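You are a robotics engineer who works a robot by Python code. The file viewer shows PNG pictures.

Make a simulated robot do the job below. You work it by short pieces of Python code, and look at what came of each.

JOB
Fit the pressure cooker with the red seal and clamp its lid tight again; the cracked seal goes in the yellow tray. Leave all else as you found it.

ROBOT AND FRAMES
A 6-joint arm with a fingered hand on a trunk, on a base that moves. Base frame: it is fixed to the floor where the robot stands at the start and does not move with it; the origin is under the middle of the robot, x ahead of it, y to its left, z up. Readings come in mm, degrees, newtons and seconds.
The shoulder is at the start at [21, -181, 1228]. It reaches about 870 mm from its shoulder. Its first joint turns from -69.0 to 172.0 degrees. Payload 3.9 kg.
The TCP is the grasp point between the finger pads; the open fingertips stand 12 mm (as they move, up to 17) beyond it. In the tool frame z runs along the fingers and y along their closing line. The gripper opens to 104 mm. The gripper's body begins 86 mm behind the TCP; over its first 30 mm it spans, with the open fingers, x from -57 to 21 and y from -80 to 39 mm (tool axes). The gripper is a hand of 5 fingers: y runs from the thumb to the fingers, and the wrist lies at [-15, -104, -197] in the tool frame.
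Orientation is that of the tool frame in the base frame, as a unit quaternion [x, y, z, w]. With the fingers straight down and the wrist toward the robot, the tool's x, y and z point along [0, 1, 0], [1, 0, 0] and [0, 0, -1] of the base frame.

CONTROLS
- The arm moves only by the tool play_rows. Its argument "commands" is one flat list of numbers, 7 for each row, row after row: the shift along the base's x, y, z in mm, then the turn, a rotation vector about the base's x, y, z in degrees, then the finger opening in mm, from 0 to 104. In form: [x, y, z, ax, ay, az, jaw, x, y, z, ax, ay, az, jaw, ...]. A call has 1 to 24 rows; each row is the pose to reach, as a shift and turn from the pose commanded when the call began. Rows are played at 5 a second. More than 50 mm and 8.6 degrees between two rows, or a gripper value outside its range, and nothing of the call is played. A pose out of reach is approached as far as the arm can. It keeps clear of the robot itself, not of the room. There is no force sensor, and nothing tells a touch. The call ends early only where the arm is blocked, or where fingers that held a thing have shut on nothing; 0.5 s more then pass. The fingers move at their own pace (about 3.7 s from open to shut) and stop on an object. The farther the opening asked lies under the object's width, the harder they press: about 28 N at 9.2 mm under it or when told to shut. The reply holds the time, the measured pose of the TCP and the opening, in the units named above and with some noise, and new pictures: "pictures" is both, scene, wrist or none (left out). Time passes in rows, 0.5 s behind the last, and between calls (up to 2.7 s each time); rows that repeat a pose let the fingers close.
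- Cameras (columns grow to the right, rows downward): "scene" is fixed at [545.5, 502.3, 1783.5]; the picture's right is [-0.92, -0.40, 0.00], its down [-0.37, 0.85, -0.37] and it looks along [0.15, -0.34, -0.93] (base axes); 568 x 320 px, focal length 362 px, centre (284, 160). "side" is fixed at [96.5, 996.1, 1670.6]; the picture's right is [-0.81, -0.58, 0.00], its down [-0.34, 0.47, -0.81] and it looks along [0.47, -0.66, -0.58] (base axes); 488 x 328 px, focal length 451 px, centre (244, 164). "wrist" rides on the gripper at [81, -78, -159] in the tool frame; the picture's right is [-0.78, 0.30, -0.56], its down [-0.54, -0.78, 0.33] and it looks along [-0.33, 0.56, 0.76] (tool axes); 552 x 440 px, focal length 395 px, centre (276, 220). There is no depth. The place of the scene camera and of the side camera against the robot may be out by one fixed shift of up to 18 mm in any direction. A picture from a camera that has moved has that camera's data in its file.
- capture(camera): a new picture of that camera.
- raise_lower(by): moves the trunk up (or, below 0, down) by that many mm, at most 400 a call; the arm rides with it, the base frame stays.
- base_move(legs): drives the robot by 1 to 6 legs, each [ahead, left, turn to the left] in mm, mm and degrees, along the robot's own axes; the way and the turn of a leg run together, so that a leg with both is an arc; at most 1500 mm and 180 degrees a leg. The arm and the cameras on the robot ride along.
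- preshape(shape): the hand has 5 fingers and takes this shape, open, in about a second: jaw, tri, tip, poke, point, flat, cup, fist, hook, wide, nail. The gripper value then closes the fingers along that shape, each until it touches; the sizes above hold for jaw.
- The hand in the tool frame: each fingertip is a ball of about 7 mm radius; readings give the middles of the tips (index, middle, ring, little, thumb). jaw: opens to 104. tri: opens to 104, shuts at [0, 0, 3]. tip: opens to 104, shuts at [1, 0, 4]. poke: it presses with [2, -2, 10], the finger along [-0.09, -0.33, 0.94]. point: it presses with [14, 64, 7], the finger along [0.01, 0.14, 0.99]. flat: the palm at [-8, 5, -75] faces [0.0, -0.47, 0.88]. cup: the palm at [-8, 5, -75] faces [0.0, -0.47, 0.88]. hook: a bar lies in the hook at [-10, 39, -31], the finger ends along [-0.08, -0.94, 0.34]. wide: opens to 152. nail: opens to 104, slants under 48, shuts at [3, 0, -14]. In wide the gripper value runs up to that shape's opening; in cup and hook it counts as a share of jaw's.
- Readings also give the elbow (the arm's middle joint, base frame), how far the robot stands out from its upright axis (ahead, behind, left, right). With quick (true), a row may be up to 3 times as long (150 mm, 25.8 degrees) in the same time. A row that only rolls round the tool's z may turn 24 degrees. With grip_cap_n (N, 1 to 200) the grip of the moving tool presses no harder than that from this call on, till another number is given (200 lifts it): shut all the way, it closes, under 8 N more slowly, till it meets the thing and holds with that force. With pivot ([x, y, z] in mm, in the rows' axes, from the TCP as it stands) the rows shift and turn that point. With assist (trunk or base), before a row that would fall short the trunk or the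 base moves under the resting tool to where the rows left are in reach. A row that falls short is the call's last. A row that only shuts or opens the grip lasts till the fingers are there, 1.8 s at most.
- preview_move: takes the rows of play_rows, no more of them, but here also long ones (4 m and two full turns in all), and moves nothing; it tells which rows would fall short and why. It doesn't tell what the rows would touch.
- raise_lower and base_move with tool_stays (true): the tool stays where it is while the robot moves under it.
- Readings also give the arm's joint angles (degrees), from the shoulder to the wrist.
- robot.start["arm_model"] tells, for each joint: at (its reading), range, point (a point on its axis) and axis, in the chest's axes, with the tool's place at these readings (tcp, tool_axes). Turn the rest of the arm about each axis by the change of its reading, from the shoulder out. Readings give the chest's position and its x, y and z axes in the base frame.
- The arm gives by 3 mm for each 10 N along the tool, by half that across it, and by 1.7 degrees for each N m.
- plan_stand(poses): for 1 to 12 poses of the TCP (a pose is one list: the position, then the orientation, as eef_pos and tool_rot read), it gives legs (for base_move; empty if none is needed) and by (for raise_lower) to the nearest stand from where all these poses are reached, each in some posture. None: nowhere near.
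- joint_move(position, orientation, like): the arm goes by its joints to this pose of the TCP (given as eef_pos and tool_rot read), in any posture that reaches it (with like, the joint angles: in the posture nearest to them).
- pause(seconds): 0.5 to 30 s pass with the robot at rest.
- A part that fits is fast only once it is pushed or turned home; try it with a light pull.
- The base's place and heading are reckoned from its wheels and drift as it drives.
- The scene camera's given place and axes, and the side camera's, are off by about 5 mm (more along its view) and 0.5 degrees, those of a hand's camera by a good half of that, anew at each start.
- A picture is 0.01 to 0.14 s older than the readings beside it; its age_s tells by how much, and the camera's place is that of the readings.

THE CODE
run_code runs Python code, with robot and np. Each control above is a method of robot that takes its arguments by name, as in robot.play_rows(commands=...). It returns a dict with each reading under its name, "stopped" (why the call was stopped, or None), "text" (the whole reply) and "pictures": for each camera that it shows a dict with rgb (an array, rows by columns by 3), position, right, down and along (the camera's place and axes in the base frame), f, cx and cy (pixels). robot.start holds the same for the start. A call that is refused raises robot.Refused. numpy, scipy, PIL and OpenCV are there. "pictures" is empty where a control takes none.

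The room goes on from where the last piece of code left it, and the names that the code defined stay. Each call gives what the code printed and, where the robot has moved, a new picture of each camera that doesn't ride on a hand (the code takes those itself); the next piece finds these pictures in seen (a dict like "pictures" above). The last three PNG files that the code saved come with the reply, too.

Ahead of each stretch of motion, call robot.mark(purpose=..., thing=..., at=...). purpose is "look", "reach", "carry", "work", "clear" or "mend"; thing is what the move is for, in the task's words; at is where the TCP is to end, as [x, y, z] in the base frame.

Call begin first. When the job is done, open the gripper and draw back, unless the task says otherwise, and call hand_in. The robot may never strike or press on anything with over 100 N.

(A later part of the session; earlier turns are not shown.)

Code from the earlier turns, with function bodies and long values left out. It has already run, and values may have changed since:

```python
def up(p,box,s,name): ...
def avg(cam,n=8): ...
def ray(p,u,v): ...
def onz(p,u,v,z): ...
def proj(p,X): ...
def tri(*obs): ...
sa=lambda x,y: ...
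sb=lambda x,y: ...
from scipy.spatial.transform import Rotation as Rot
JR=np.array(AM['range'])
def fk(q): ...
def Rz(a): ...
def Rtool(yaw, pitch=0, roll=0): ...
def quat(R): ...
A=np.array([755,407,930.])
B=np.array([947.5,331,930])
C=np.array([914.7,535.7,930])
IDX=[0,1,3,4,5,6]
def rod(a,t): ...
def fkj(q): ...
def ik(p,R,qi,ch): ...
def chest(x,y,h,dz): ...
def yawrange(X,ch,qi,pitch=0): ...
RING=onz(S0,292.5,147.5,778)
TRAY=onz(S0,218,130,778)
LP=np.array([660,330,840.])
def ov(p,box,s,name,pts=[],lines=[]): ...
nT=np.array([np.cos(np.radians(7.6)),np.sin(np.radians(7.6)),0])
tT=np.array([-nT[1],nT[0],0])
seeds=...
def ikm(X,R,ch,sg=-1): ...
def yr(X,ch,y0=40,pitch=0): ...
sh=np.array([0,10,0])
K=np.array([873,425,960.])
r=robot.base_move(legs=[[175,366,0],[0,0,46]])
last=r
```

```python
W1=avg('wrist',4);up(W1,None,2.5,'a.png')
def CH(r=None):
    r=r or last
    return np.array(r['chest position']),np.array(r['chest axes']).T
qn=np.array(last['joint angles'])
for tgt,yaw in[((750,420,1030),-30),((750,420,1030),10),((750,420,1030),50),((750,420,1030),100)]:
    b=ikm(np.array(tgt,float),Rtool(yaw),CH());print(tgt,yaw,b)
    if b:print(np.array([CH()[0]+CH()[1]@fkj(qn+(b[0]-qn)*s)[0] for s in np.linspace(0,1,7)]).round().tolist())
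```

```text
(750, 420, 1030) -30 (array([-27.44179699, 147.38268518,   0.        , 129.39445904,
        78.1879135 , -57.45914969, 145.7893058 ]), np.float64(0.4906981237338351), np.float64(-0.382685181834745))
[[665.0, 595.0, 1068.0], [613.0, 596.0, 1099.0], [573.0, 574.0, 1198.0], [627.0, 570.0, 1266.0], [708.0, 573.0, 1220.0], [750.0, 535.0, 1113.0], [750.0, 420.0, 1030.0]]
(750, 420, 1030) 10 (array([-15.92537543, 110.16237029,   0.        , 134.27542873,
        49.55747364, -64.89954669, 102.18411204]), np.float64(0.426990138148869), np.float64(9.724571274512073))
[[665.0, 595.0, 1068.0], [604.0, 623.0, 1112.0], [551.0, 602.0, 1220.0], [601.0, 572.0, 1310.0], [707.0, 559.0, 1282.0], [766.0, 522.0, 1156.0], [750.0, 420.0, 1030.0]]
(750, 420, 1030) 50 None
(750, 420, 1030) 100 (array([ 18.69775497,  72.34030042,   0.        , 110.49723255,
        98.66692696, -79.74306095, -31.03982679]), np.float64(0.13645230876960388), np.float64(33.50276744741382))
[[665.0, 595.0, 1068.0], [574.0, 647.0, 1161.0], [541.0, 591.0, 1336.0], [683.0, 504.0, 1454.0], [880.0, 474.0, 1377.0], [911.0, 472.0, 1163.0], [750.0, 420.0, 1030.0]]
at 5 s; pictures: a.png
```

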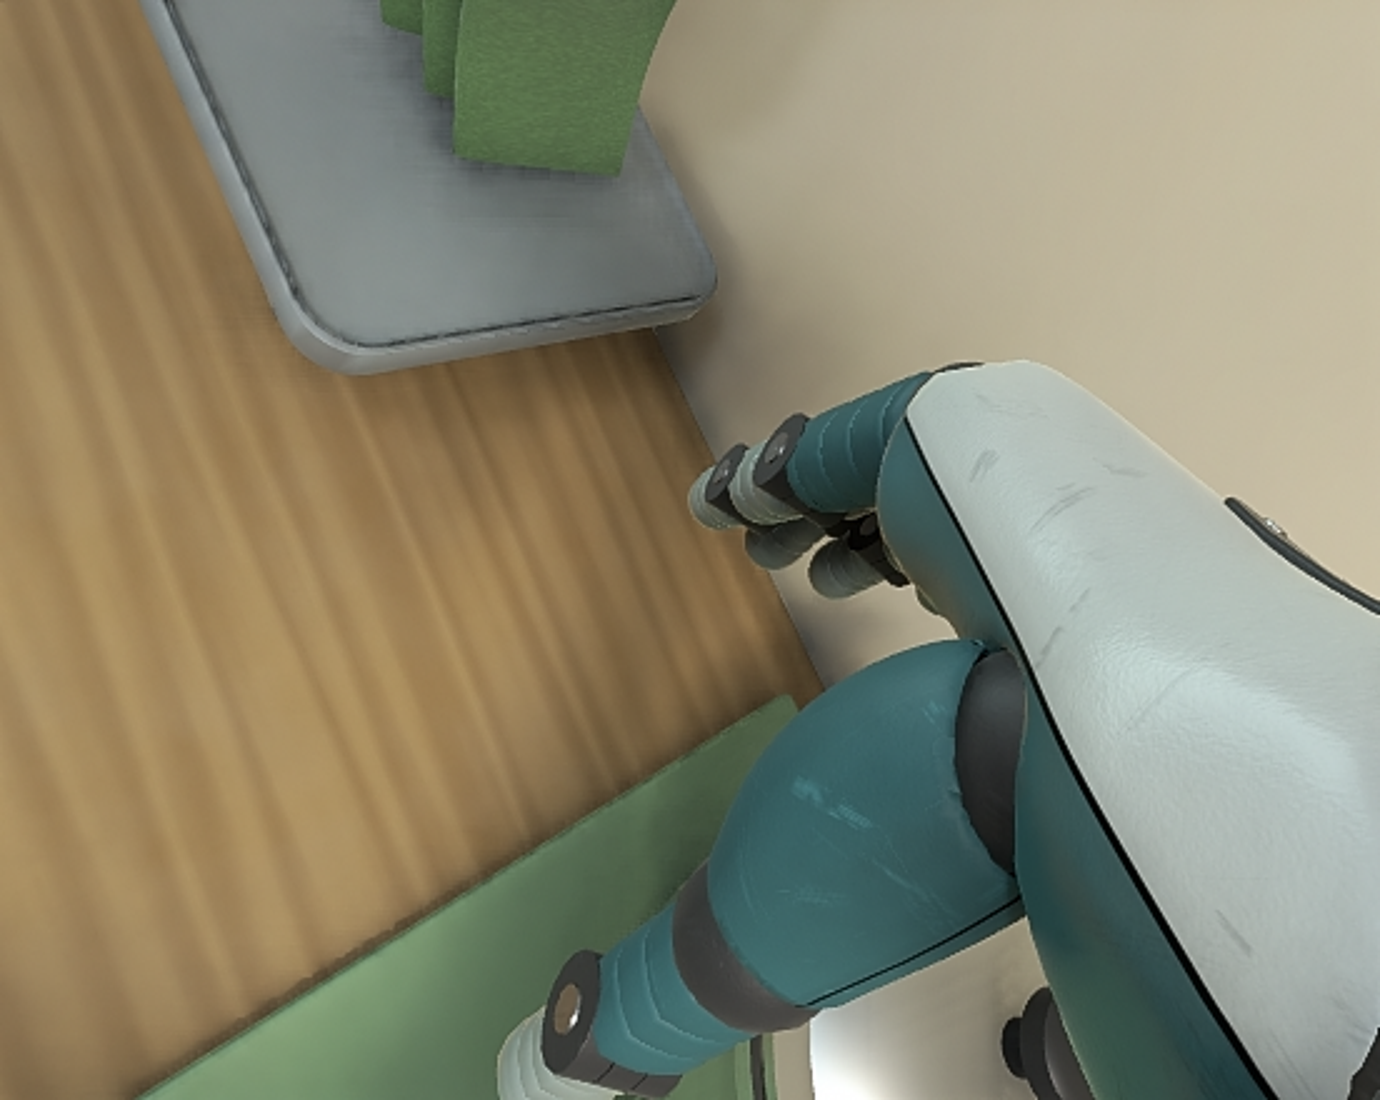

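```python
np.set_printoptions(suppress=True,precision=1,linewidth=160)
for n,X in zip('ABC',(A,B,C)):
    q=ikm(X+sh,Rtool(80),CH())[0]
    for y in range(110,-101,-15):
        q2,e,m=ik(X+sh,Rtool(y),q,CH())
        if e<1:q=q2
        print(n,y,q2,round(e),round(m),CH()[0]+CH()[1]@fkj(q2)[3][2])
for tgt,yaw in[((890,545,1010),-50),((870,545,1010),-70),((870,545,1010),-20)]:
    b=ikm(np.array(tgt,float),Rtool(yaw),CH());print(tgt,yaw,b)
    if b:print(np.array([CH()[0]+CH()[1]@fkj(qn+(b[0]-qn)*s)[0] for s in np.linspace(0,1,7)]).round().tolist())
print(onz(W1,790/2.5,695/2.5,771),onz(W1,655/2.5,330/2.5,762)@nT,onz(W1,822/2.5,685/2.5,762)@nT)
```

```text
A 110 [ 15.5  59.    0.  102.1  90.9 -85.4 -49.3] 0 30 [ 573.2  115.7 1069.8]
A 95 [  6.2  66.7   0.  109.   88.5 -69.4 -33.1] 0 35 [ 567.4   80.4 1100.4]
A 80 [ -4.6  75.7   0.  115.5  81.1 -53.3 -11.7] 0 28 [ 566.4   55.4 1144.2]
A 65 [-17.   86.3   0.  120.5  65.3 -39.6  19. ] 2 23 [ 574.3   49.7 1199.3]
A 50 [-12.6  74.9   0.  124.   48.4 -54.2  36.3] 0 20 [ 556.5   46.7 1138.2]
A 35 [ -3.   56.2   0.  125.8  34.6 -76.   41.1] 0 18 [ 528.6   81.7 1043.2]
A 20 [  4.4  40.5   0.  125.1  19.3 -92.1  43.4] 0 19 [503.6 142.4 978.7]
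A 5 [  10.5   28.1    0.   122.     3.2 -102.3   45.4] 0 13 [483.5 206.6 944.4]
A -10 [  15.6   19.6    0.   117.1  -11.2 -108.3   49.6] 0 7 [471.4 259.1 932.4]
A -25 [  20.    14.2    0.   111.1  -22.3 -112.9   56.6] 0 2 [467.8 297.7 932.5]
A -40 [  24.2   11.2    0.   104.5  -29.9 -117.7   66. ] 0 -3 [471.5 325.8 938.9]
A -55 [  28.3    9.9    0.    97.5  -34.  -123.3   77.1] 0 -8 [480.7 346.2 949.1]
A -70 [  32.4    9.7    0.    90.5  -34.6 -129.3   89.8] 0 -14 [493.6 361.  961.7]
A -85 [  36.4   10.3    0.    83.8  -31.6 -135.5  104.1] 0 -21 [508.3 371.3 975.8]
A -100 [  40.    11.5    0.    77.9  -25.1 -141.4  120.5] 0 -26 [523.4 377.4 990.5]
B 110 [  79.7   40.     0.     8.9   40.3 -103.5 -109. ] 65 7 [ 651.4  298.8 1202.5]
B 95 [ 78.9  42.6   0.    8.9  45.3 -92.  -93.8] 24 7 [ 652.6  283.8 1201.2]
B 80 [ 51.5  48.4   0.   46.9  63.8 -88.1 -62.1] 0 27 [ 629.   225.4 1108. ]
B 65 [ 38.1  52.1   0.   63.4  65.8 -78.7 -39.4] 0 36 [ 609.2  185.2 1081.5]
B 50 [ 29.5  53.9   0.   73.8  59.8 -71.6 -17.7] 0 43 [ 594.7  161.4 1069.2]
B 35 [ 25.2  53.1   0.   80.   48.5 -69.7   2.8] 0 45 [ 585.   155.4 1057.4]
B 20 [ 24.6  49.8   0.   82.8  35.3 -72.6  20.2] 0 42 [ 579.2  166.1 1042.8]
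B 5 [ 26.8  45.    0.   82.6  22.1 -78.3  34.1] 0 37 [ 576.3  190.3 1028.3]
B -10 [ 30.7  39.7   0.   79.6   9.6 -84.5  45.4] 0 31 [ 576.2  223.  1019. ]
B -25 [ 35.7  34.8   0.   74.   -1.4 -90.   55.7] 0 25 [ 578.8  258.  1018.3]
B -40 [ 41.4  30.8   0.   66.  -10.7 -94.5  66.3] 0 20 [ 584.4  291.6 1027.1]
B -55 [ 48.1  27.8   0.   55.5 -17.7 -98.1  77.8] 0 17 [ 593.1  322.2 1046. ]
B -70 [  56.3   25.8    0.    41.4  -22.4 -100.3   90.7] 0 15 [ 605.   349.8 1077.7]
B -85 [ 71.   24.3   0.   14.7 -26.6 -96.4 106.9] 0 13 [ 622.8  379.  1147.1]
B -100 [ 82.1  25.4   0.    8.  -26.8 -99.8 121.3] 224 6 [ 632.1  380.8 1205.1]
C 110 [ 80.   24.1   0.   12.1  40.3 -91.2 -90.5] 44 10 [ 628.7  386.9 1193.6]
C 95 [ 82.8  25.    0.    8.   40.  -78.2 -79.1] 6 6 [ 631.5  383.2 1208.5]
C 80 [ 59.1  26.5   0.   48.5  43.4 -83.6 -49.2] 0 31 [ 611.7  351.2 1091.7]
C 65 [ 51.7  25.9   0.   61.   36.9 -80.3 -30.1] 0 35 [ 596.4  339.8 1057.7]
C 50 [ 47.6  23.9   0.   67.6  26.7 -78.2 -12.8] 0 37 [ 582.2  340.4 1037.1]
C 35 [ 45.9  20.8   0.   70.2  14.4 -77.7   3.1] 0 37 [ 569.6  350.7 1025.2]
C 20 [ 46.   17.3   0.   69.3   1.9 -78.5  18.1] 0 37 [ 559.3  367.6 1020.9]
C 5 [ 47.6  14.    0.   65.6  -9.9 -80.3  32.7] 0 35 [ 552.6  387.5 1024.3]
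C -10 [ 50.7  11.1   0.   59.1 -19.9 -82.9  47.3] 0 32 [ 550.4  408.2 1035.7]
C -25 [ 55.4   9.    0.   49.6 -27.6 -86.   62.4] 0 29 [ 553.1  428.5 1056.2]
C -40 [ 62.2   7.6   0.   35.8 -32.5 -88.6  78.4] 0 26 [ 560.9  448.3 1090. ]
C -55 [ 77.5   6.8   0.    8.  -35.2 -84.8  99.1] 77 6 [ 576.3  470.6 1173.8]
C -70 [ 91.8   6.9   0.    8.  -34.3 -83.4 117.3] 97 6 [ 578.9  473.  1255.4]
C -85 [ 99.4   7.5   0.    8.  -29.4 -86.9 130.6] 193 6 [ 576.7  465.7 1298.6]
C -100 [106.    8.8   0.    8.  -25.7 -89.5 144. ] 346 6 [ 574.5  452.3 1334.9]
(890, 545, 1010) -50 (array([  66.7,    6. ,    0. ,   42.1,  -35.6, -103.9,   81. ]), np.float64(0.19724476690912893), np.float64(11.096073915792886))
[[665.0, 595.0, 1068.0], [658.0, 730.0, 1193.0], [703.0, 740.0, 1368.0], [842.0, 649.0, 1437.0], [972.0, 564.0, 1331.0], [988.0, 539.0, 1148.0], [890.0, 545.0, 1010.0]]
(870, 545, 1010) -70 (array([  73.4,    4.6,    0. ,   28.4,  -35.1, -110.7,  102. ]), np.float64(0.24360515057620924), np.float64(4.320880942939084))
[[665.0, 595.0, 1068.0], [667.0, 736.0, 1200.0], [731.0, 744.0, 1377.0], [882.0, 652.0, 1427.0], [998.0, 574.0, 1303.0], [988.0, 552.0, 1124.0], [870.0, 545.0, 1010.0]]
(870, 545, 1010) -20 (array([  53.3,    7.4,    0. ,   70.5,  -27.7, -100.7,   50.7]), np.float64(0.18202023190800098), np.float64(14.257364673852877))
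[[665.0, 595.0, 1068.0], [633.0, 721.0, 1189.0], [643.0, 720.0, 1366.0], [761.0, 620.0, 1453.0], [906.0, 531.0, 1364.0], [952.0, 516.0, 1171.0], [870.0, 545.0, 1010.0]]
[963.7 592.6 771. ] 1072.1431889329651 1069.9724779194144
at 5 s; pictures: none, as the robot has not moved
```

```python
for tgt,yaw in[((790,520,1020),-40),((790,520,1020),-20),((800,480,1025),-30),((800,480,1025),-10),((800,480,1025),10),((790,520,1020),20)]:
    b=ikm(np.array(tgt,float),Rtool(yaw),CH());print(tgt,yaw,b)
    if b:print(np.array([CH()[0]+CH()[1]@fkj(qn+(b[0]-qn)*s)[0] for s in np.linspace(0,1,7)]).round().tolist())
```

```text
(790, 520, 1020) -40 (array([  48.1,    1.5,    0. ,   82.8,  -41.3, -117.5,   61.7]), np.float64(0.005122288541045237), np.float64(-2.5375023689312854))
[[665.0, 595.0, 1068.0], [630.0, 726.0, 1199.0], [630.0, 713.0, 1382.0], [733.0, 592.0, 1459.0], [858.0, 496.0, 1357.0], [883.0, 487.0, 1166.0], [790.0, 520.0, 1020.0]]
(790, 520, 1020) -20 (array([  43.8,    3.3,    0. ,   92.9,  -33.2, -112.5,   45.2]), np.float64(0.00802797086063914), np.float64(2.455318893475166))
[[665.0, 595.0, 1068.0], [619.0, 720.0, 1196.0], [604.0, 703.0, 1378.0], [702.0, 580.0, 1465.0], [837.0, 484.0, 1371.0], [877.0, 480.0, 1177.0], [790.0, 520.0, 1020.0]]
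(800, 480, 1025) -30 (array([  43.6,    8.2,    0. ,   93.2,  -32.6, -117.3,   51.5]), np.float64(0.01405300016781276), np.float64(-2.319418627097548))
[[665.0, 595.0, 1068.0], [623.0, 718.0, 1198.0], [612.0, 696.0, 1383.0], [711.0, 566.0, 1467.0], [844.0, 461.0, 1371.0], [884.0, 448.0, 1178.0], [800.0, 480.0, 1025.0]]
(800, 480, 1025) -10 (array([  39.5,   12.3,    0. ,  102.2,  -19.7, -113.9,   38.4]), np.float64(0.13619962831131227), np.float64(1.100741300376967))
[[665.0, 595.0, 1068.0], [611.0, 711.0, 1197.0], [588.0, 682.0, 1381.0], [686.0, 550.0, 1471.0], [832.0, 451.0, 1380.0], [883.0, 446.0, 1184.0], [800.0, 480.0, 1025.0]]
(800, 480, 1025) 10 (array([  35.8,   19.5,    0. ,  109.2,   -1.3, -111.1,   29. ]), np.float64(0.04555864598691542), np.float64(3.892958736785374))
[[665.0, 595.0, 1068.0], [600.0, 703.0, 1195.0], [569.0, 665.0, 1380.0], [673.0, 533.0, 1474.0], [833.0, 446.0, 1385.0], [889.0, 453.0, 1186.0], [800.0, 480.0, 1025.0]]
(790, 520, 1020) 20 (array([  37.5,   14.4,    0. ,  107.3,   -1. , -108.2,   20.7]), np.float64(0.03381165595081036), np.float64(6.772606982619422))
[[665.0, 595.0, 1068.0], [596.0, 705.0, 1195.0], [564.0, 670.0, 1381.0], [670.0, 542.0, 1474.0], [832.0, 463.0, 1383.0], [886.0, 482.0, 1182.0], [790.0, 520.0, 1020.0]]
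at 5 s; pictures: none, as the robot has not moved
```

```python
tgt=np.array([830,535,1020.]);b=ikm(tgt,Rtool(-15),CH());print(b)
robot.mark(purpose='reach',thing='left far wing nut',at=tgt.tolist())
try:
    r=robot.joint_move(position=tgt.tolist(),orientation=quat(Rtool(-15)),like=b[0].tolist());last=r;print(r['text'])
    W2=avg('wrist',4);up(W2,None,2.5,'a.png')
except robot.Refused as e: print('refused',e)
```

```text
(array([  47.8,    6.2,    0. ,   84.6,  -27.4, -106.6,   43.9]), np.float64(0.24727395483887638), np.float64(8.418625503147695))
time: 15.0
eef_pos: [829.6, 534.4, 1020.7]
tool_rot: [0.792, 0.61, -0.001, -0.002]
opening: 103.7
shape: jaw
fingertips: [[6.2, 57.4, 2.9], [-10.6, 59.0, 3.4], [-28.7, 59.0, -0.4], [-42.7, 57.1, -20.1], [-0.9, -59.8, 2.0]]
joint angles: [48.0, 5.7, 0.0, 85.3, -27.8, -107.3, 43.3]
elbow: [520.0, 425.6, 1019.0]
trunk travel left (down, up): [-333.0, 124.0]
robot x, y, heading: [177.9, 371.7, 45.9]
stands out: [613.0, 310.0, 291.0, 438.0]
chest position: [167.7, 360.1, 1228.9]
chest axes: [[0.6943, 0.7183, -0.0437], [-0.7189, 0.6951, 0.0023], [0.032, 0.0298, 0.999]]
at 15 s; pictures: scene, side, a.png
```

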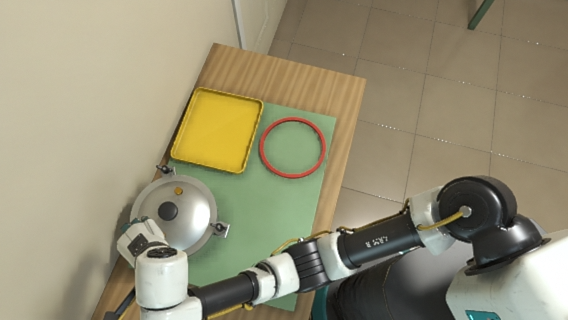

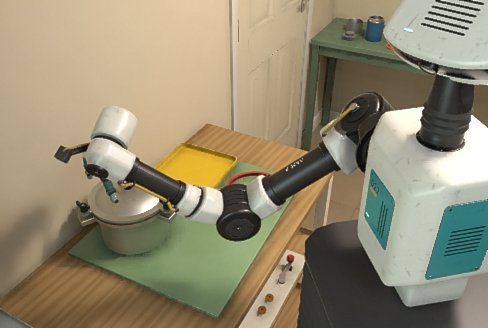

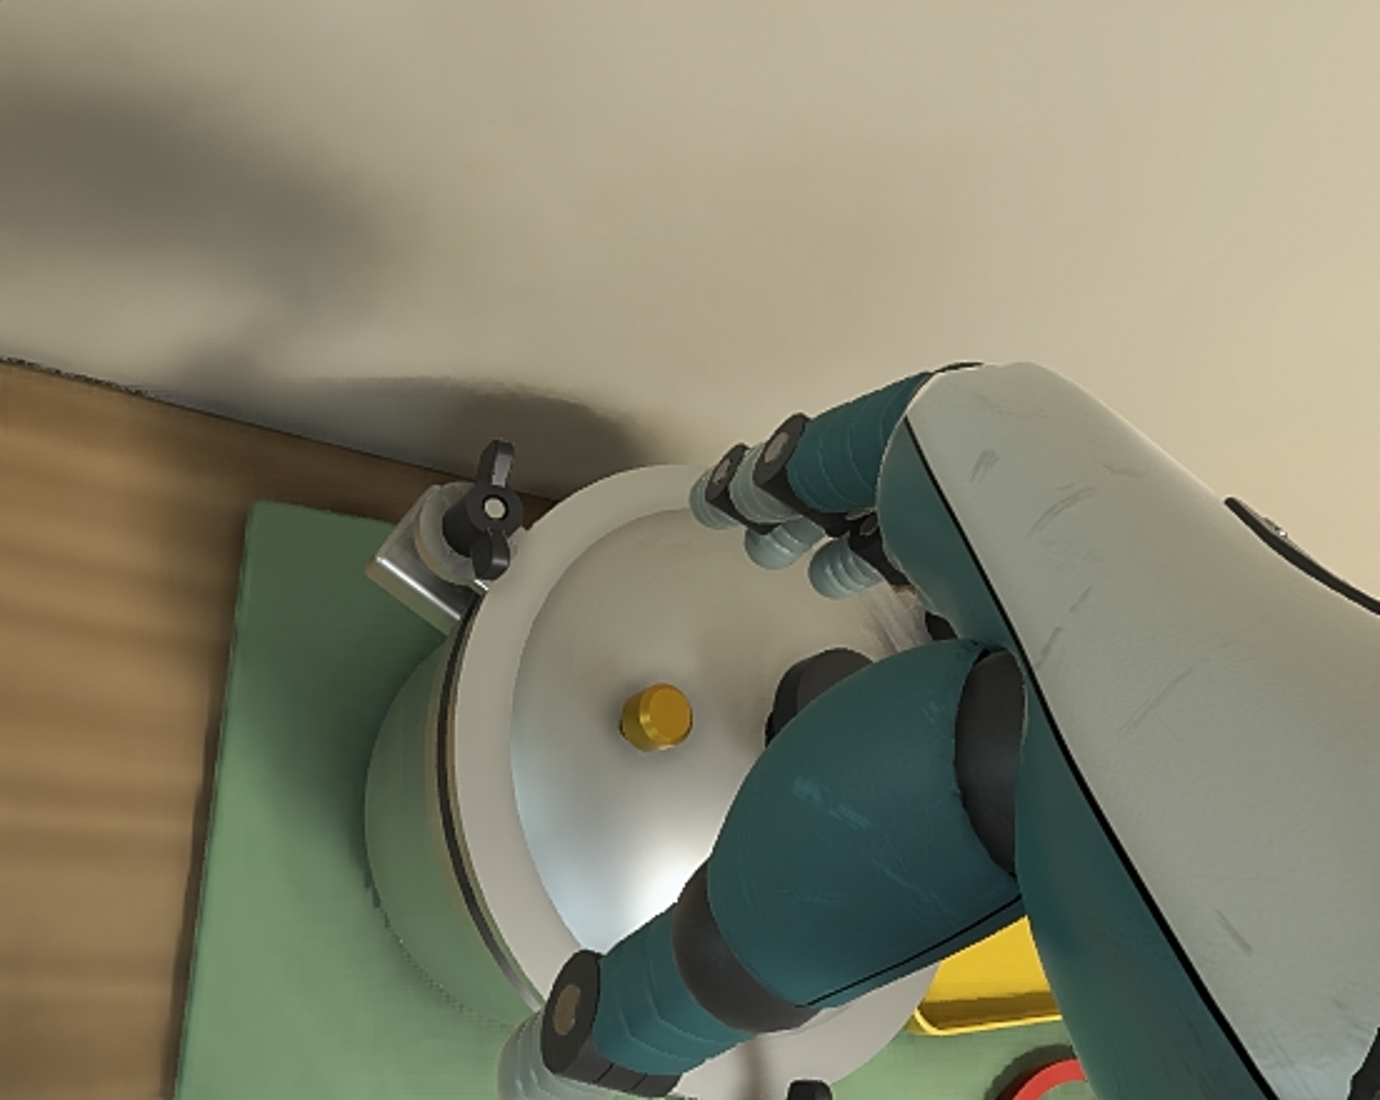

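```python
W2=avg('wrist',8);W2r=last
p=dict(W2);p['rgb']=255*(W2['rgb']/255)**0.7
up(p,(135,165,235,265),11,'a.png')
D1=avg('side');up(D1,(40,90,190,250),7,'b.png')
print(tri((W2,494/2.5,509/2.5),sa(148,772),sb(165,455)),onz(W2,494/2.5,509/2.5,934))
print({k:v for k,v in W2.items() if k!='rgb'})
print([robot.capture(camera='wrist')['pictures']['wrist']['position'] for _ in range(5)])
print(robot.capture(camera='wrist').keys())
```

```text
(array([914.9, 539.7, 930.7]), [np.float64(9.2), np.float64(4.5), np.float64(5.2)]) [908.8 550.1 934. ]
{'position': array([ 775.4,  632.1, 1179.4]), 'right': array([ 0.1, -0.8,  0.6]), 'down': array([-0.9, -0.3, -0.3]), 'along': array([ 0.4, -0.5, -0.8]), 'f': 395.0, 'cx': 276.0, 'cy': 220.0, 'age_s': 0.038}
[array([ 775.4,  632.1, 1179.4]), array([ 775.4,  632.1, 1179.4]), array([ 775.4,  632.1, 1179.4]), array([ 775.4,  632.1, 1179.4]), array([ 775.4,  632.1, 1179.4])]
dict_keys(['stopped', 'text', 'taken', 'pictures'])
at 15 s; pictures: a.png, b.png
```

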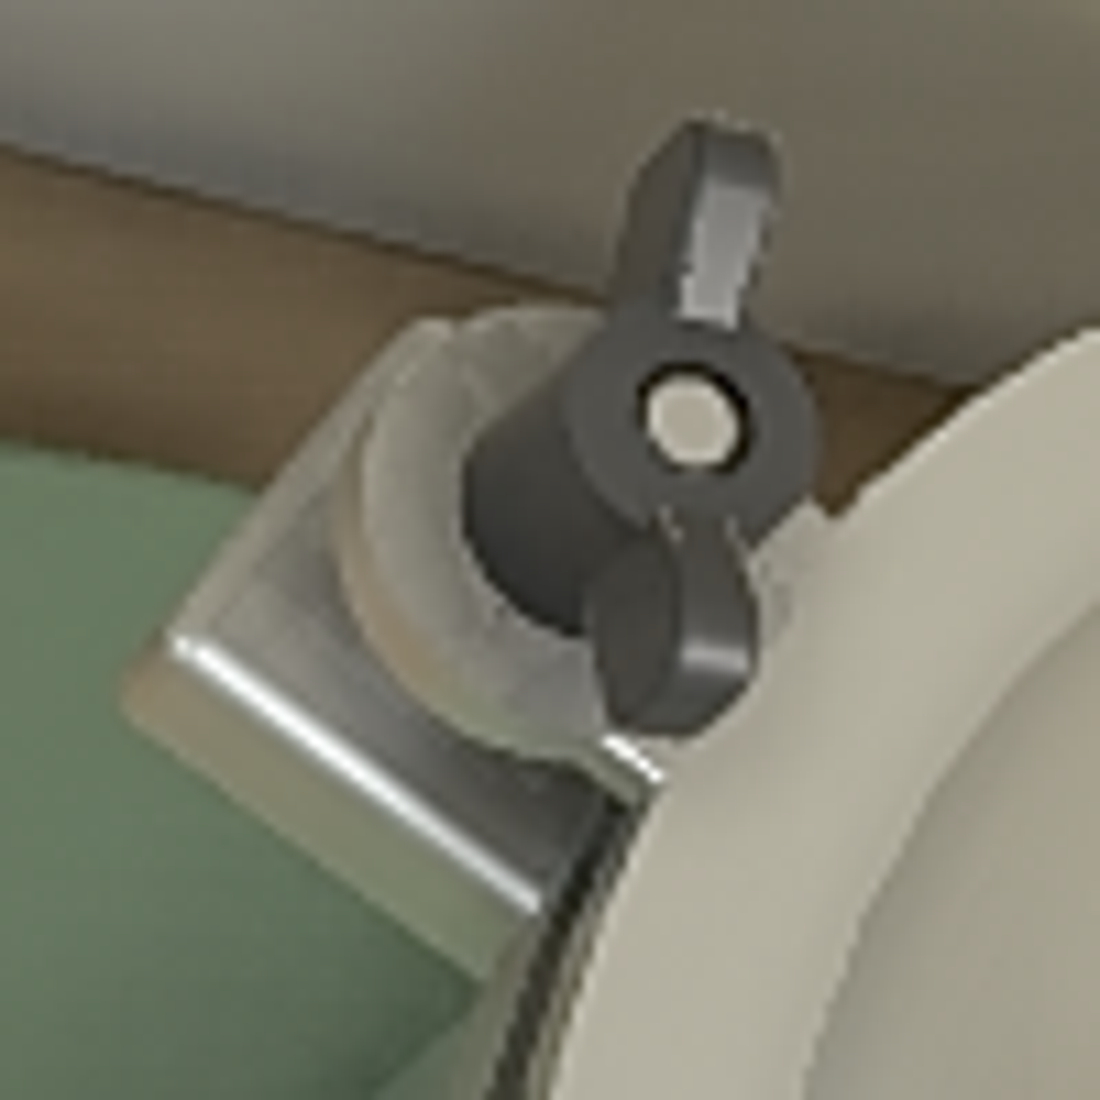

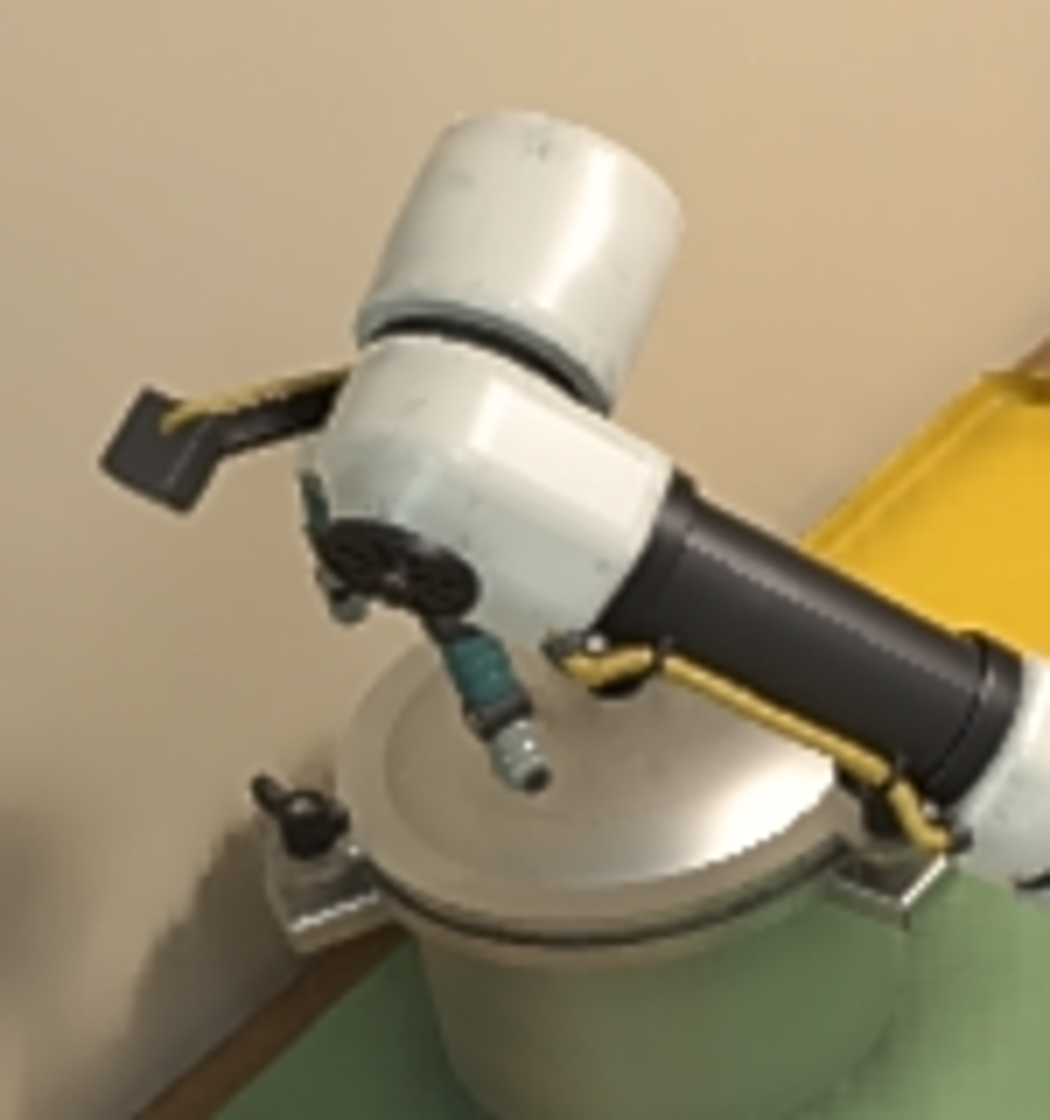

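```python
sh=np.array([-6,14,4.]);Aw,Bw,Cw=A+sh,B+sh,C+sh
def ch_after(dh,dxy=(0,0),dz=0):
    cp,cR=CH();b=np.r_[last['robot x, y, heading'][:2],0]
    return b+np.r_[dxy,dz]+Rz(dh)@(cp-b),Rz(dh)@cR
def wallext(q,ch):
    p,R,J,pt=fkj(q);ax=J[3:].T/200
    w=p+R@[-15,-104,-197];n=ch[1].T@nT;o=ch[0]@nT
    cyl=lambda c,a,r:c@n+o+r*np.sqrt(1-(a@n)**2)
    return [round(x) for x in(cyl(w-ax[4]*110,ax[4],42),cyl(w-ax[5]*50,ax[5],42),(p+R@[81,-78,-159])@n+o+24,(p+R@[-58,-50,-129])@n+o)]
def scan(X,ch,ys,y0=80):
    b=ikm(X,Rtool(y0),ch)
    if b is None: print('none');return
    out={}
    for seq in([y for y in ys if y>=y0],[y for y in ys if y<y0][::-1]):
        q=b[0]
        for y in seq:
            q2,e,m=ik(X,Rtool(y),q,ch)
            if e<1:q=q2
            out[y]=(q2,round(e),round(m),wallext(q2,ch))
    for y in ys:print('  ',y,*out[y])
ys=[-75,-68,-40,-10,20,40,60,80,100,106,112]
for n,X,dh,dxy in[('C',Cw,20,(0,0)),('C',Cw,26,(0,0)),('C',Cw,26,(5,-40)),('B',Bw,5,(0,0)),('B',Bw,14,(15,-120)),('B',Bw,24,(27,-220))]:
    print(n,dh,dxy);scan(X,ch_after(dh,dxy),ys)
```

```text
C 20 (0, 0)
   -75 [  59.3   29.5    0.    35.2  -19.1 -110.4  109. ] 0 5 [937, 983, 1068, 909]
   -68 [  54.3   30.1    0.    43.7  -18.2 -110.6  102.7] 0 4 [927, 967, 1056, 905]
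   -40 [  39.3   34.3    0.    67.6  -10.4 -105.8   81.4] 0 9 [884, 910, 1005, 897]
   -10 [ 25.4  43.7   0.   84.6   7.2 -94.9  64.5] 0 20 [843, 875, 947, 908]
   20 [ 11.   59.2   0.   92.9  31.8 -75.3  49.7] 0 40 [823, 880, 904, 937]
   40 [  3.   69.7   0.   92.6  50.4 -59.3  33.5] 0 51 [827, 904, 888, 962]
   60 [  4.5  72.7   0.   87.2  70.2 -54.3   4.1] 0 57 [855, 942, 886, 989]
   80 [ 17.4  67.2   0.   76.4  81.7 -66.5 -29. ] 0 49 [907, 988, 897, 1013]
   100 [ 35.7  59.1   0.   60.   79.7 -85.5 -57.3] 0 30 [965, 1036, 920, 1033]
   106 [ 42.2  56.5   0.   53.5  76.3 -91.2 -65.8] 0 24 [983, 1050, 929, 1038]
   112 [ 49.8  53.8   0.   45.3  71.1 -96.3 -75.1] 0 19 [1003, 1063, 938, 1042]
C 26 (0, 0)
none
C 26 (5, -40)
   -75 [  59.6   33.3    0.    32.7  -16.7 -110.6  111.8] 0 4 [931, 983, 1068, 909]
   -68 [  53.9   34.     0.    42.   -15.2 -111.4  105.7] 0 4 [920, 967, 1056, 905]
   -40 [  37.4   38.7    0.    67.1   -6.5 -107.3   85.8] 0 8 [876, 910, 1005, 897]
   -10 [ 21.2  49.4   0.   85.1  12.  -95.4  71.3] 0 20 [834, 875, 947, 908]
   20 [ -0.2  70.2   0.   94.2  37.9 -69.3  62.3] 0 46 [814, 880, 904, 937]
   40 [-11.8  83.2   0.   94.3  56.4 -48.   47.1] 43 50 [813, 902, 879, 957]
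   60 [-13.4  87.5   0.   89.1  80.  -38.3  14.2] 33 53 [837, 941, 879, 983]
   80 [  2.9  78.6   0.   78.   93.4 -53.6 -24.9] 0 61 [899, 988, 897, 1014]
   100 [ 26.5  66.2   0.   62.5  87.9 -78.6 -53.7] 0 36 [958, 1036, 920, 1033]
   106 [ 33.8  63.    0.   56.4  84.2 -85.5 -61.9] 0 29 [975, 1050, 929, 1038]
   112 [ 41.9  59.8   0.   49.1  78.9 -92.  -70.7] 0 23 [994, 1063, 938, 1042]
B 5 (0, 0)
   -75 [  51.6   31.9    0.    47.4  -16.9 -107.1   95.4] 0 8 [970, 989, 1073, 915]
   -68 [  47.4   32.9    0.    54.   -14.9 -106.2   89.9] 0 9 [958, 972, 1062, 910]
   -40 [ 33.3  39.3   0.   74.3  -2.  -99.   71.5] 0 16 [908, 916, 1010, 902]
   -10 [ 19.1  51.7   0.   87.3  20.  -84.5  56.1] 0 30 [861, 881, 953, 914]
   20 [  6.3  67.    0.   89.9  46.6 -62.5  35.3] 0 53 [844, 885, 909, 942]
   40 [  6.2  71.2   0.   85.4  66.2 -55.5   8. ] 0 59 [863, 910, 893, 968]
   60 [ 17.7  67.1   0.   75.   79.2 -65.1 -25.2] 0 50 [907, 948, 891, 994]
   80 [ 36.2  59.5   0.   58.2  78.4 -83.3 -54.8] 0 32 [962, 994, 902, 1019]
   100 [ 62.3  50.9   0.   29.8  60.5 -99.1 -87. ] 10 16 [1024, 1037, 920, 1032]
   106 [  64.7   49.2    0.    28.    57.5 -104.7  -94.3] 35 10 [1027, 1045, 920, 1025]
   112 [  65.5   47.9    0.    28.    55.3 -109.8 -100.6] 52 5 [1027, 1051, 923, 1016]
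B 14 (15, -120)
   -75 [  54.5   30.9    0.    42.9  -17.7 -110.4  103.1] 0 5 [954, 989, 1073, 915]
   -68 [  50.2   31.6    0.    50.1  -16.4 -110.    97.3] 0 5 [943, 972, 1062, 910]
   -40 [  35.8   36.9    0.    71.9   -6.4 -103.8   77.7] 0 11 [896, 916, 1010, 902]
   -10 [ 21.4  48.    0.   87.3  13.5 -91.   62.3] 0 24 [852, 881, 953, 914]
   20 [  6.   65.    0.   93.2  39.1 -68.3  46.9] 0 47 [831, 885, 909, 942]
   40 [ -1.   74.6   0.   91.2  58.7 -52.9  26.8] 0 53 [839, 910, 894, 968]
   60 [  6.   73.3   0.   83.9  77.4 -55.   -7.2] 0 60 [876, 948, 891, 994]
   80 [ 22.1  65.7   0.   71.1  83.7 -71.7 -39. ] 0 43 [931, 994, 902, 1019]
   100 [ 42.8  57.    0.   52.   76.3 -91.5 -67.2] 0 23 [990, 1041, 925, 1039]
   106 [ 50.9  54.1   0.   43.2  70.5 -96.7 -76.8] 0 18 [1011, 1055, 934, 1043]
   112 [ 65.2  50.4   0.   25.8  58.1 -99.6 -90.8] 0 15 [1040, 1068, 943, 1047]
B 24 (27, -220)
   -75 [  59.5   33.3    0.    32.7  -17.1 -109.5  110. ] 0 6 [940, 988, 1073, 915]
   -68 [  53.8   34.1    0.    42.   -15.4 -110.2  104. ] 0 5 [929, 972, 1062, 910]
   -40 [  37.2   39.     0.    67.2   -5.9 -106.    84.2] 0 9 [884, 916, 1010, 902]
   -10 [ 20.9  50.    0.   84.8  13.1 -93.8  69.7] 0 21 [841, 881, 953, 914]
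   20 [  0.1  70.4   0.   93.2  39.  -67.6  59.6] 0 47 [821, 885, 909, 942]
   40 [-24.5  94.2   0.   92.8  62.1 -35.1  52.9] 16 41 [819, 909, 887, 963]
   60 [-16.7  90.6   0.   86.8  85.6 -34.5  10.2] 10 49 [851, 947, 889, 993]
   80 [  8.   75.4   0.   75.3  91.3 -58.3 -28.7] 0 57 [911, 994, 902, 1019]
   100 [ 31.3  64.    0.   58.5  85.  -82.2 -57.5] 0 33 [971, 1041, 925, 1039]
   106 [ 39.1  60.9   0.   51.7  80.4 -88.8 -66.1] 0 26 [989, 1055, 934, 1043]
   112 [ 48.2  57.6   0.   42.7  73.8 -94.7 -75.8] 0 20 [1010, 1068, 944, 1047]
at 15 s; pictures: none, as the robot has not moved
```

```python
CMD={'p':tgt.copy(),'R':Rtool(-15),'j':104.}
def mkrows(wps,p0=None,R0=None,j0=None):
    # wps: (pos,R,jaw,step_mm[,step_deg]) ; None keeps the value
    p=CMD['p'].copy();R=CMD['R'].copy();j=CMD['j'];out=[]
    for w in wps:
        P=p if w[0] is None else np.array(w[0],float);Q=R if w[1] is None else (Rtool(w[1]) if np.isscalar(w[1]) else w[1]);J=j if w[2] is None else w[2]
        st=w[3] if len(w)>3 else 40;sd=w[4] if len(w)>4 else 8.3
        rv=Rot.from_matrix(Q@R.T).as_rotvec()
        n=max(1,int(np.ceil(max(np.linalg.norm(P-p)/st,np.degrees(np.linalg.norm(rv))/sd)-1e-6)))
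        for k in range(1,n+1):
            s=k/n;out.append((p+(P-p)*s,Rot.from_rotvec(rv*s).as_matrix()@R,J))
        p,R,j=P,Q,J
    return out
def flat(rows):
    c=[]
    for P,Q,J in rows:c+=list(P-CMD['p'])+list(Rot.from_matrix(Q@CMD['R'].T).as_rotvec(degrees=True))+[J]
    return [float(x) for x in c]
def yawof(R): return np.degrees(np.arctan2(-R[0,0],R[1,0]))
def show(r=None):
    r=r or last;R=Rot.from_quat(r['tool_rot']).as_matrix()
    print('t',r['time'],'pos',r['eef_pos'],'yaw %.1f'%yawof(R),'tilt',np.degrees(R[:2,2]),'open',r['opening'],'q',r['joint angles'],'stopped',r['stopped'],'\n   tips',r['fingertips'])
def play(rows,**kw):
    global last
    for i in range(0,len(rows),24):
        ch=rows[i:i+24];r=robot.play_rows(commands=flat(ch),**kw);last=r
        CMD.update(p=ch[-1][0].copy(),R=ch[-1][1].copy(),j=ch[-1][2])
        if r['stopped'] or np.linalg.norm(np.array(r['eef_pos'])-CMD['p'])>8:
            print(r['text']);raise RuntimeError('stopped or off')
    show();return r
def go(*wps,**kw): return play(mkrows(wps),**kw)
def prev(*wps):
    rows=mkrows(wps);k=int(np.ceil(len(rows)/24));rows=rows[::-1][::k][::-1]
    print(robot.preview_move(commands=flat(rows))['text'])
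def sync():
    CMD['p']=np.array(last['eef_pos'],float);CMD['R']=Rot.from_quat(last['tool_rot']).as_matrix()
VW={}
def look(name,n=5):
    p=avg('wrist',n);p['r']=last;p['cmd']=dict(CMD);VW[name]=p;return p
def zoom(p,X,half=40,s=12,name='a.png',pts=[],lines=[],g=0.7):
    u,v=proj(p,X);q=dict(p);q['rgb']=255*(np.asarray(p['rgb'])/255)**g
    box=(int(u)-half,int(v)-half,int(u)+half,int(v)+half);print('box',box,'scale',s)
    return ov(q,box,s,name,pts,lines)
W2['r']=W2r;W2['cmd']=dict(CMD);VW['W2']=W2
robot.mark(purpose='reach',thing='left far wing nut',at=[909,550,985])
last=robot.preshape(shape='tri');show()
go(([909,550,985],-42,46,25))
W3=look('W3');up(W3,None,2.5,'a.png');zoom(W3,Cw,name='b.png',pts=[Cw])
```

```text
t 15.9 pos [831.2, 534.2, 1020.2] yaw -14.8 tilt [-0.2  0.1] open 101.9 q [48.0, 5.8, 0.0, 85.2, -27.7, -107.3, 43.3] stopped None 
   tips [[8.1, 58.1, 3.0], [-9.5, 59.3, 3.9], [-25.0, -8.3, -51.0], [-36.9, -8.9, -56.3], [-0.9, -59.8, 2.0]]
t 17.3 pos [908.6, 548.1, 984.4] yaw -42.0 tilt [0. 0.] open 43.2 q [65.0, 6.9, 0.0, 41.4, -33.8, -96.8, 75.9] stopped None 
   tips [[9.1, 27.7, 3.9], [-8.9, 28.8, 4.0], [-24.9, -6.7, -56.5], [-35.3, -7.6, -61.0], [-0.8, -28.8, 3.5]]
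box (181, 270, 261, 350) scale 12
at 17 s; pictures: scene, side, a.png, b.png
```

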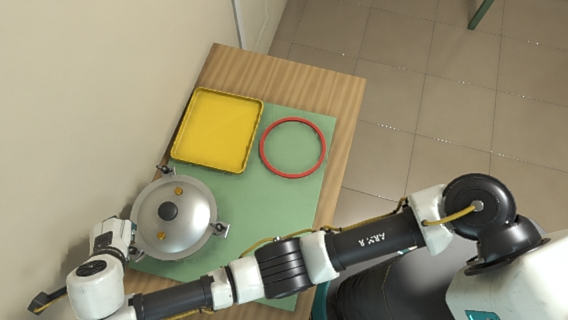

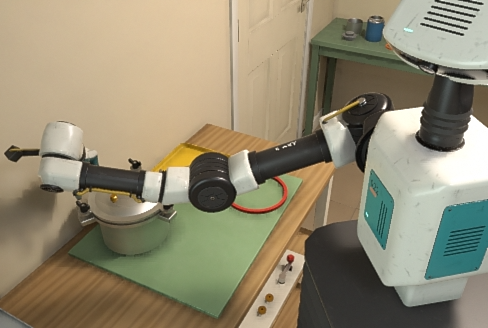

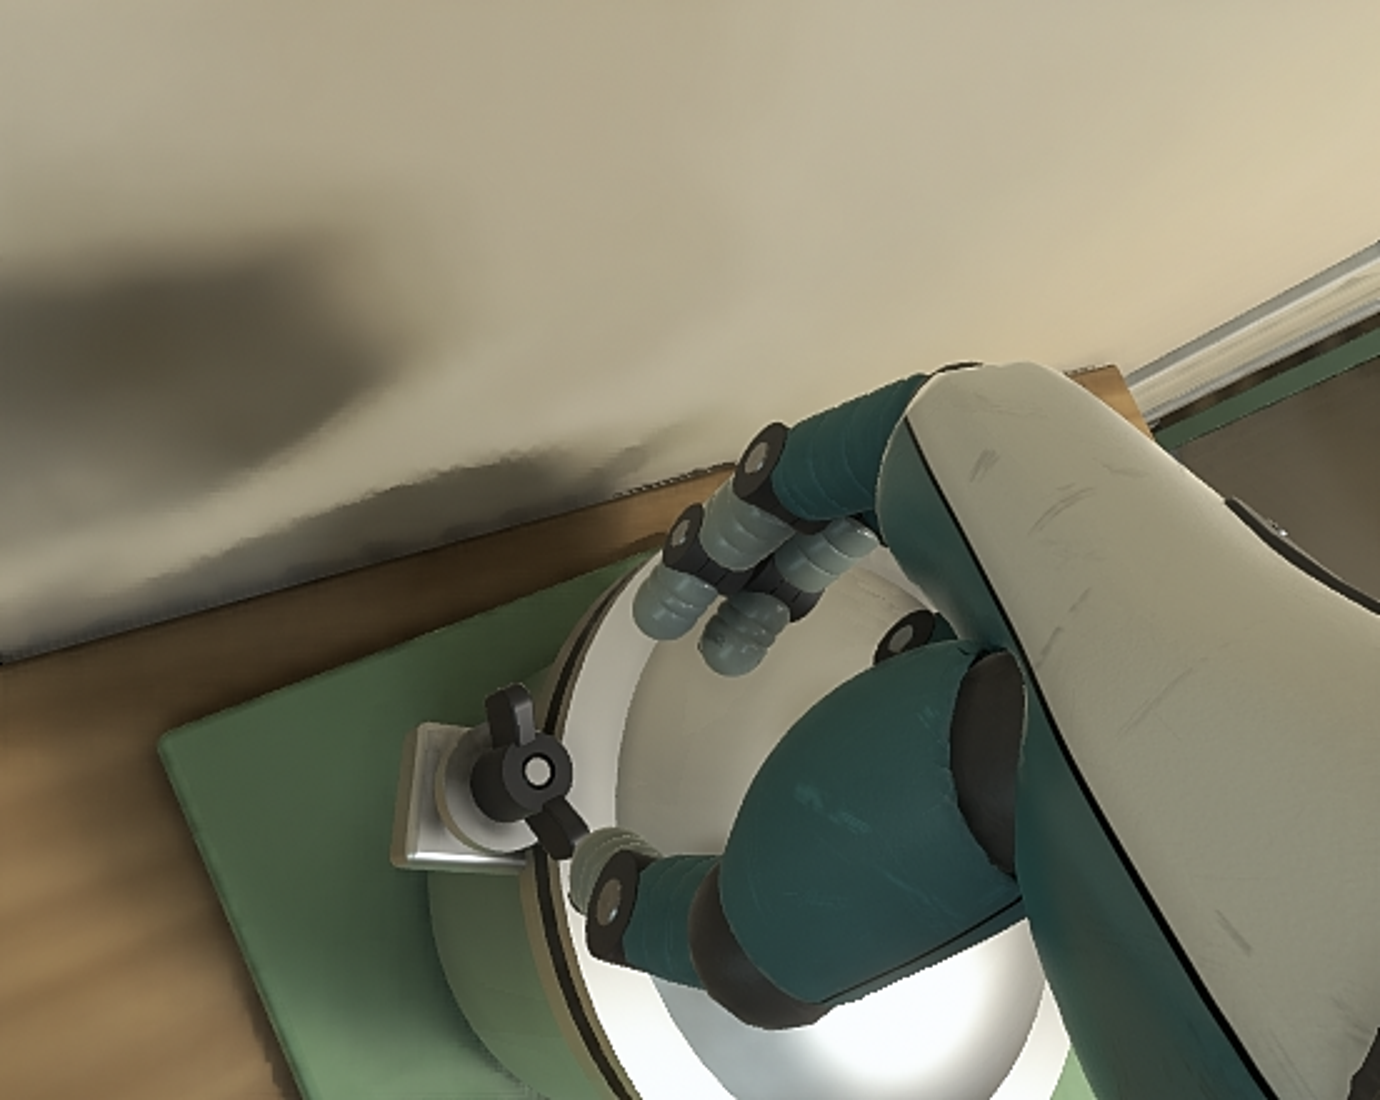

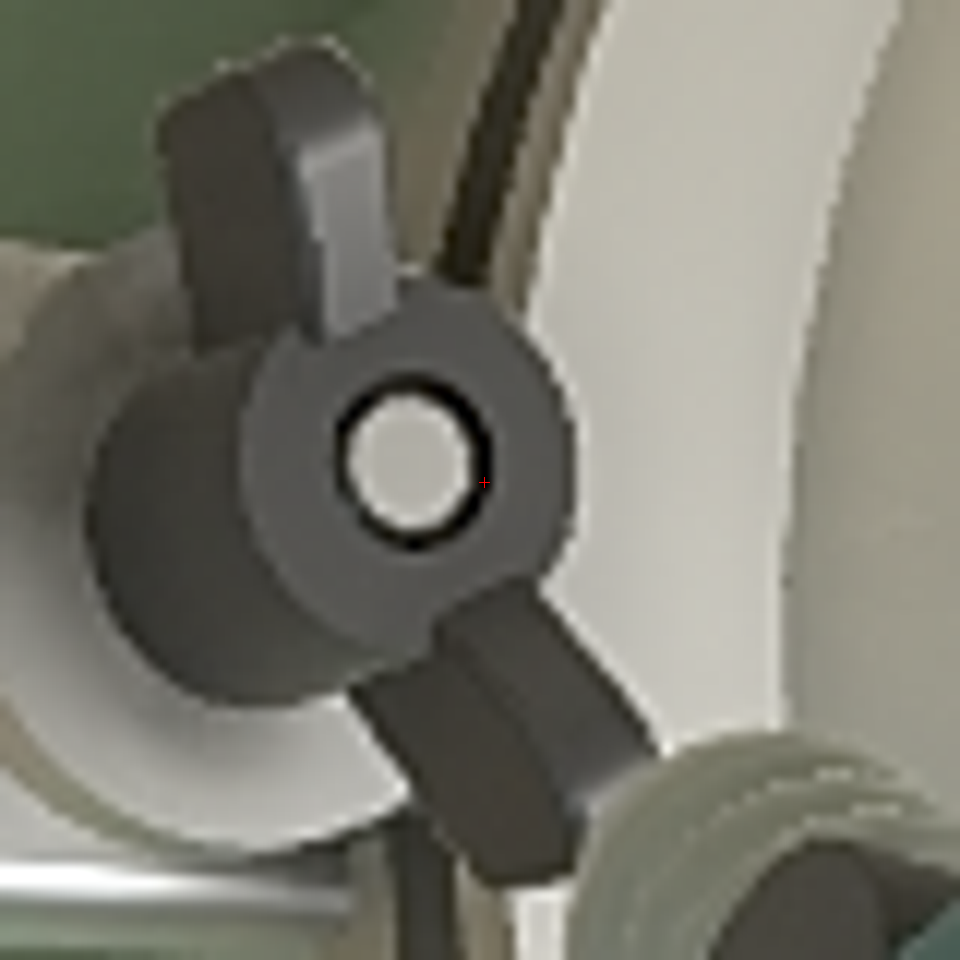

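```python
print(tri((W2,135+692/11,165+421/11),(W3,181+410/12,270+462/12)))
def camrel(p):
    R=Rot.from_quat(p['r']['tool_rot']).as_matrix();t=np.array(p['r']['eef_pos'])
    return R.T@(p['position']-t),R.T@np.array([p['right'],p['down'],p['along']]).T
np.set_printoptions(precision=2)
for p in(W2,W3):print(camrel(p)[0],camrel(p)[1].round(4).tolist())
CT=(camrel(W2)[0]+camrel(W3)[0])/2;CR=Rot.from_matrix([camrel(W2)[1],camrel(W3)[1]]).mean().as_matrix()
CAL=np.zeros(6)
def recam(p,pos=None,R=None,cal=None):
    cal=CAL if cal is None else cal
    pos=p['cmd']['p'] if pos is None else pos;R=p['cmd']['R'] if R is None else R
    M=R@Rot.from_rotvec(cal[3:],degrees=True).as_matrix()@CR
    q=dict(p);q.update(position=pos+R@(CT+cal[:3]),right=M[:,0],down=M[:,1],along=M[:,2]);return q
def toolcam(p,cal=None): return recam(p,np.zeros(3),np.eye(3),cal)
print(tri((recam(W2),135+692/11,165+421/11),(recam(W3),181+410/12,270+462/12)))
def ball(p,X,r):
    d=np.array(X)-p['position'];d/=np.linalg.norm(d);a=np.cross(d,[0,0,1.]);a/=np.linalg.norm(a);b=np.cross(d,a)
    return [np.array(X)+r*(a*np.cos(t)+b*np.sin(t)) for t in np.linspace(0,2*np.pi,40)]
def circ(X,r,n=60): return [np.array(X)+r*np.array([np.cos(t),np.sin(t),0]) for t in np.linspace(0,2*np.pi,n)]
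t=toolcam(W3);tp=W3['r']['fingertips'];zoom(t,[0,28,4],45,11,'a.png',pts=tp,lines=[ball(t,x,7) for x in tp])
t=toolcam(W2);tp=W2['r']['fingertips'];zoom(t,[-11,59,4],45,11,'b.png',pts=tp,lines=[ball(t,x,7) for x in tp])
```

```text
(array([911.1, 549.5, 929.2]), [np.float64(1.2), np.float64(1.2)])
[  80.76  -78.04 -158.29] [[-0.7754, -0.5351, -0.3353], [0.2958, -0.777, 0.5556], [-0.558, 0.3317, 0.7608]]
[  80.99  -77.88 -159.  ] [[-0.7779, -0.5319, -0.3347], [0.2939, -0.7786, 0.5543], [-0.5553, 0.3329, 0.7621]]
(array([911.5, 550.5, 929.4]), [np.float64(1.6), np.float64(1.6)])
box (237, 202, 327, 292) scale 11
box (267, 169, 357, 259) scale 11
at 17 s; pictures: a.png, b.png
```

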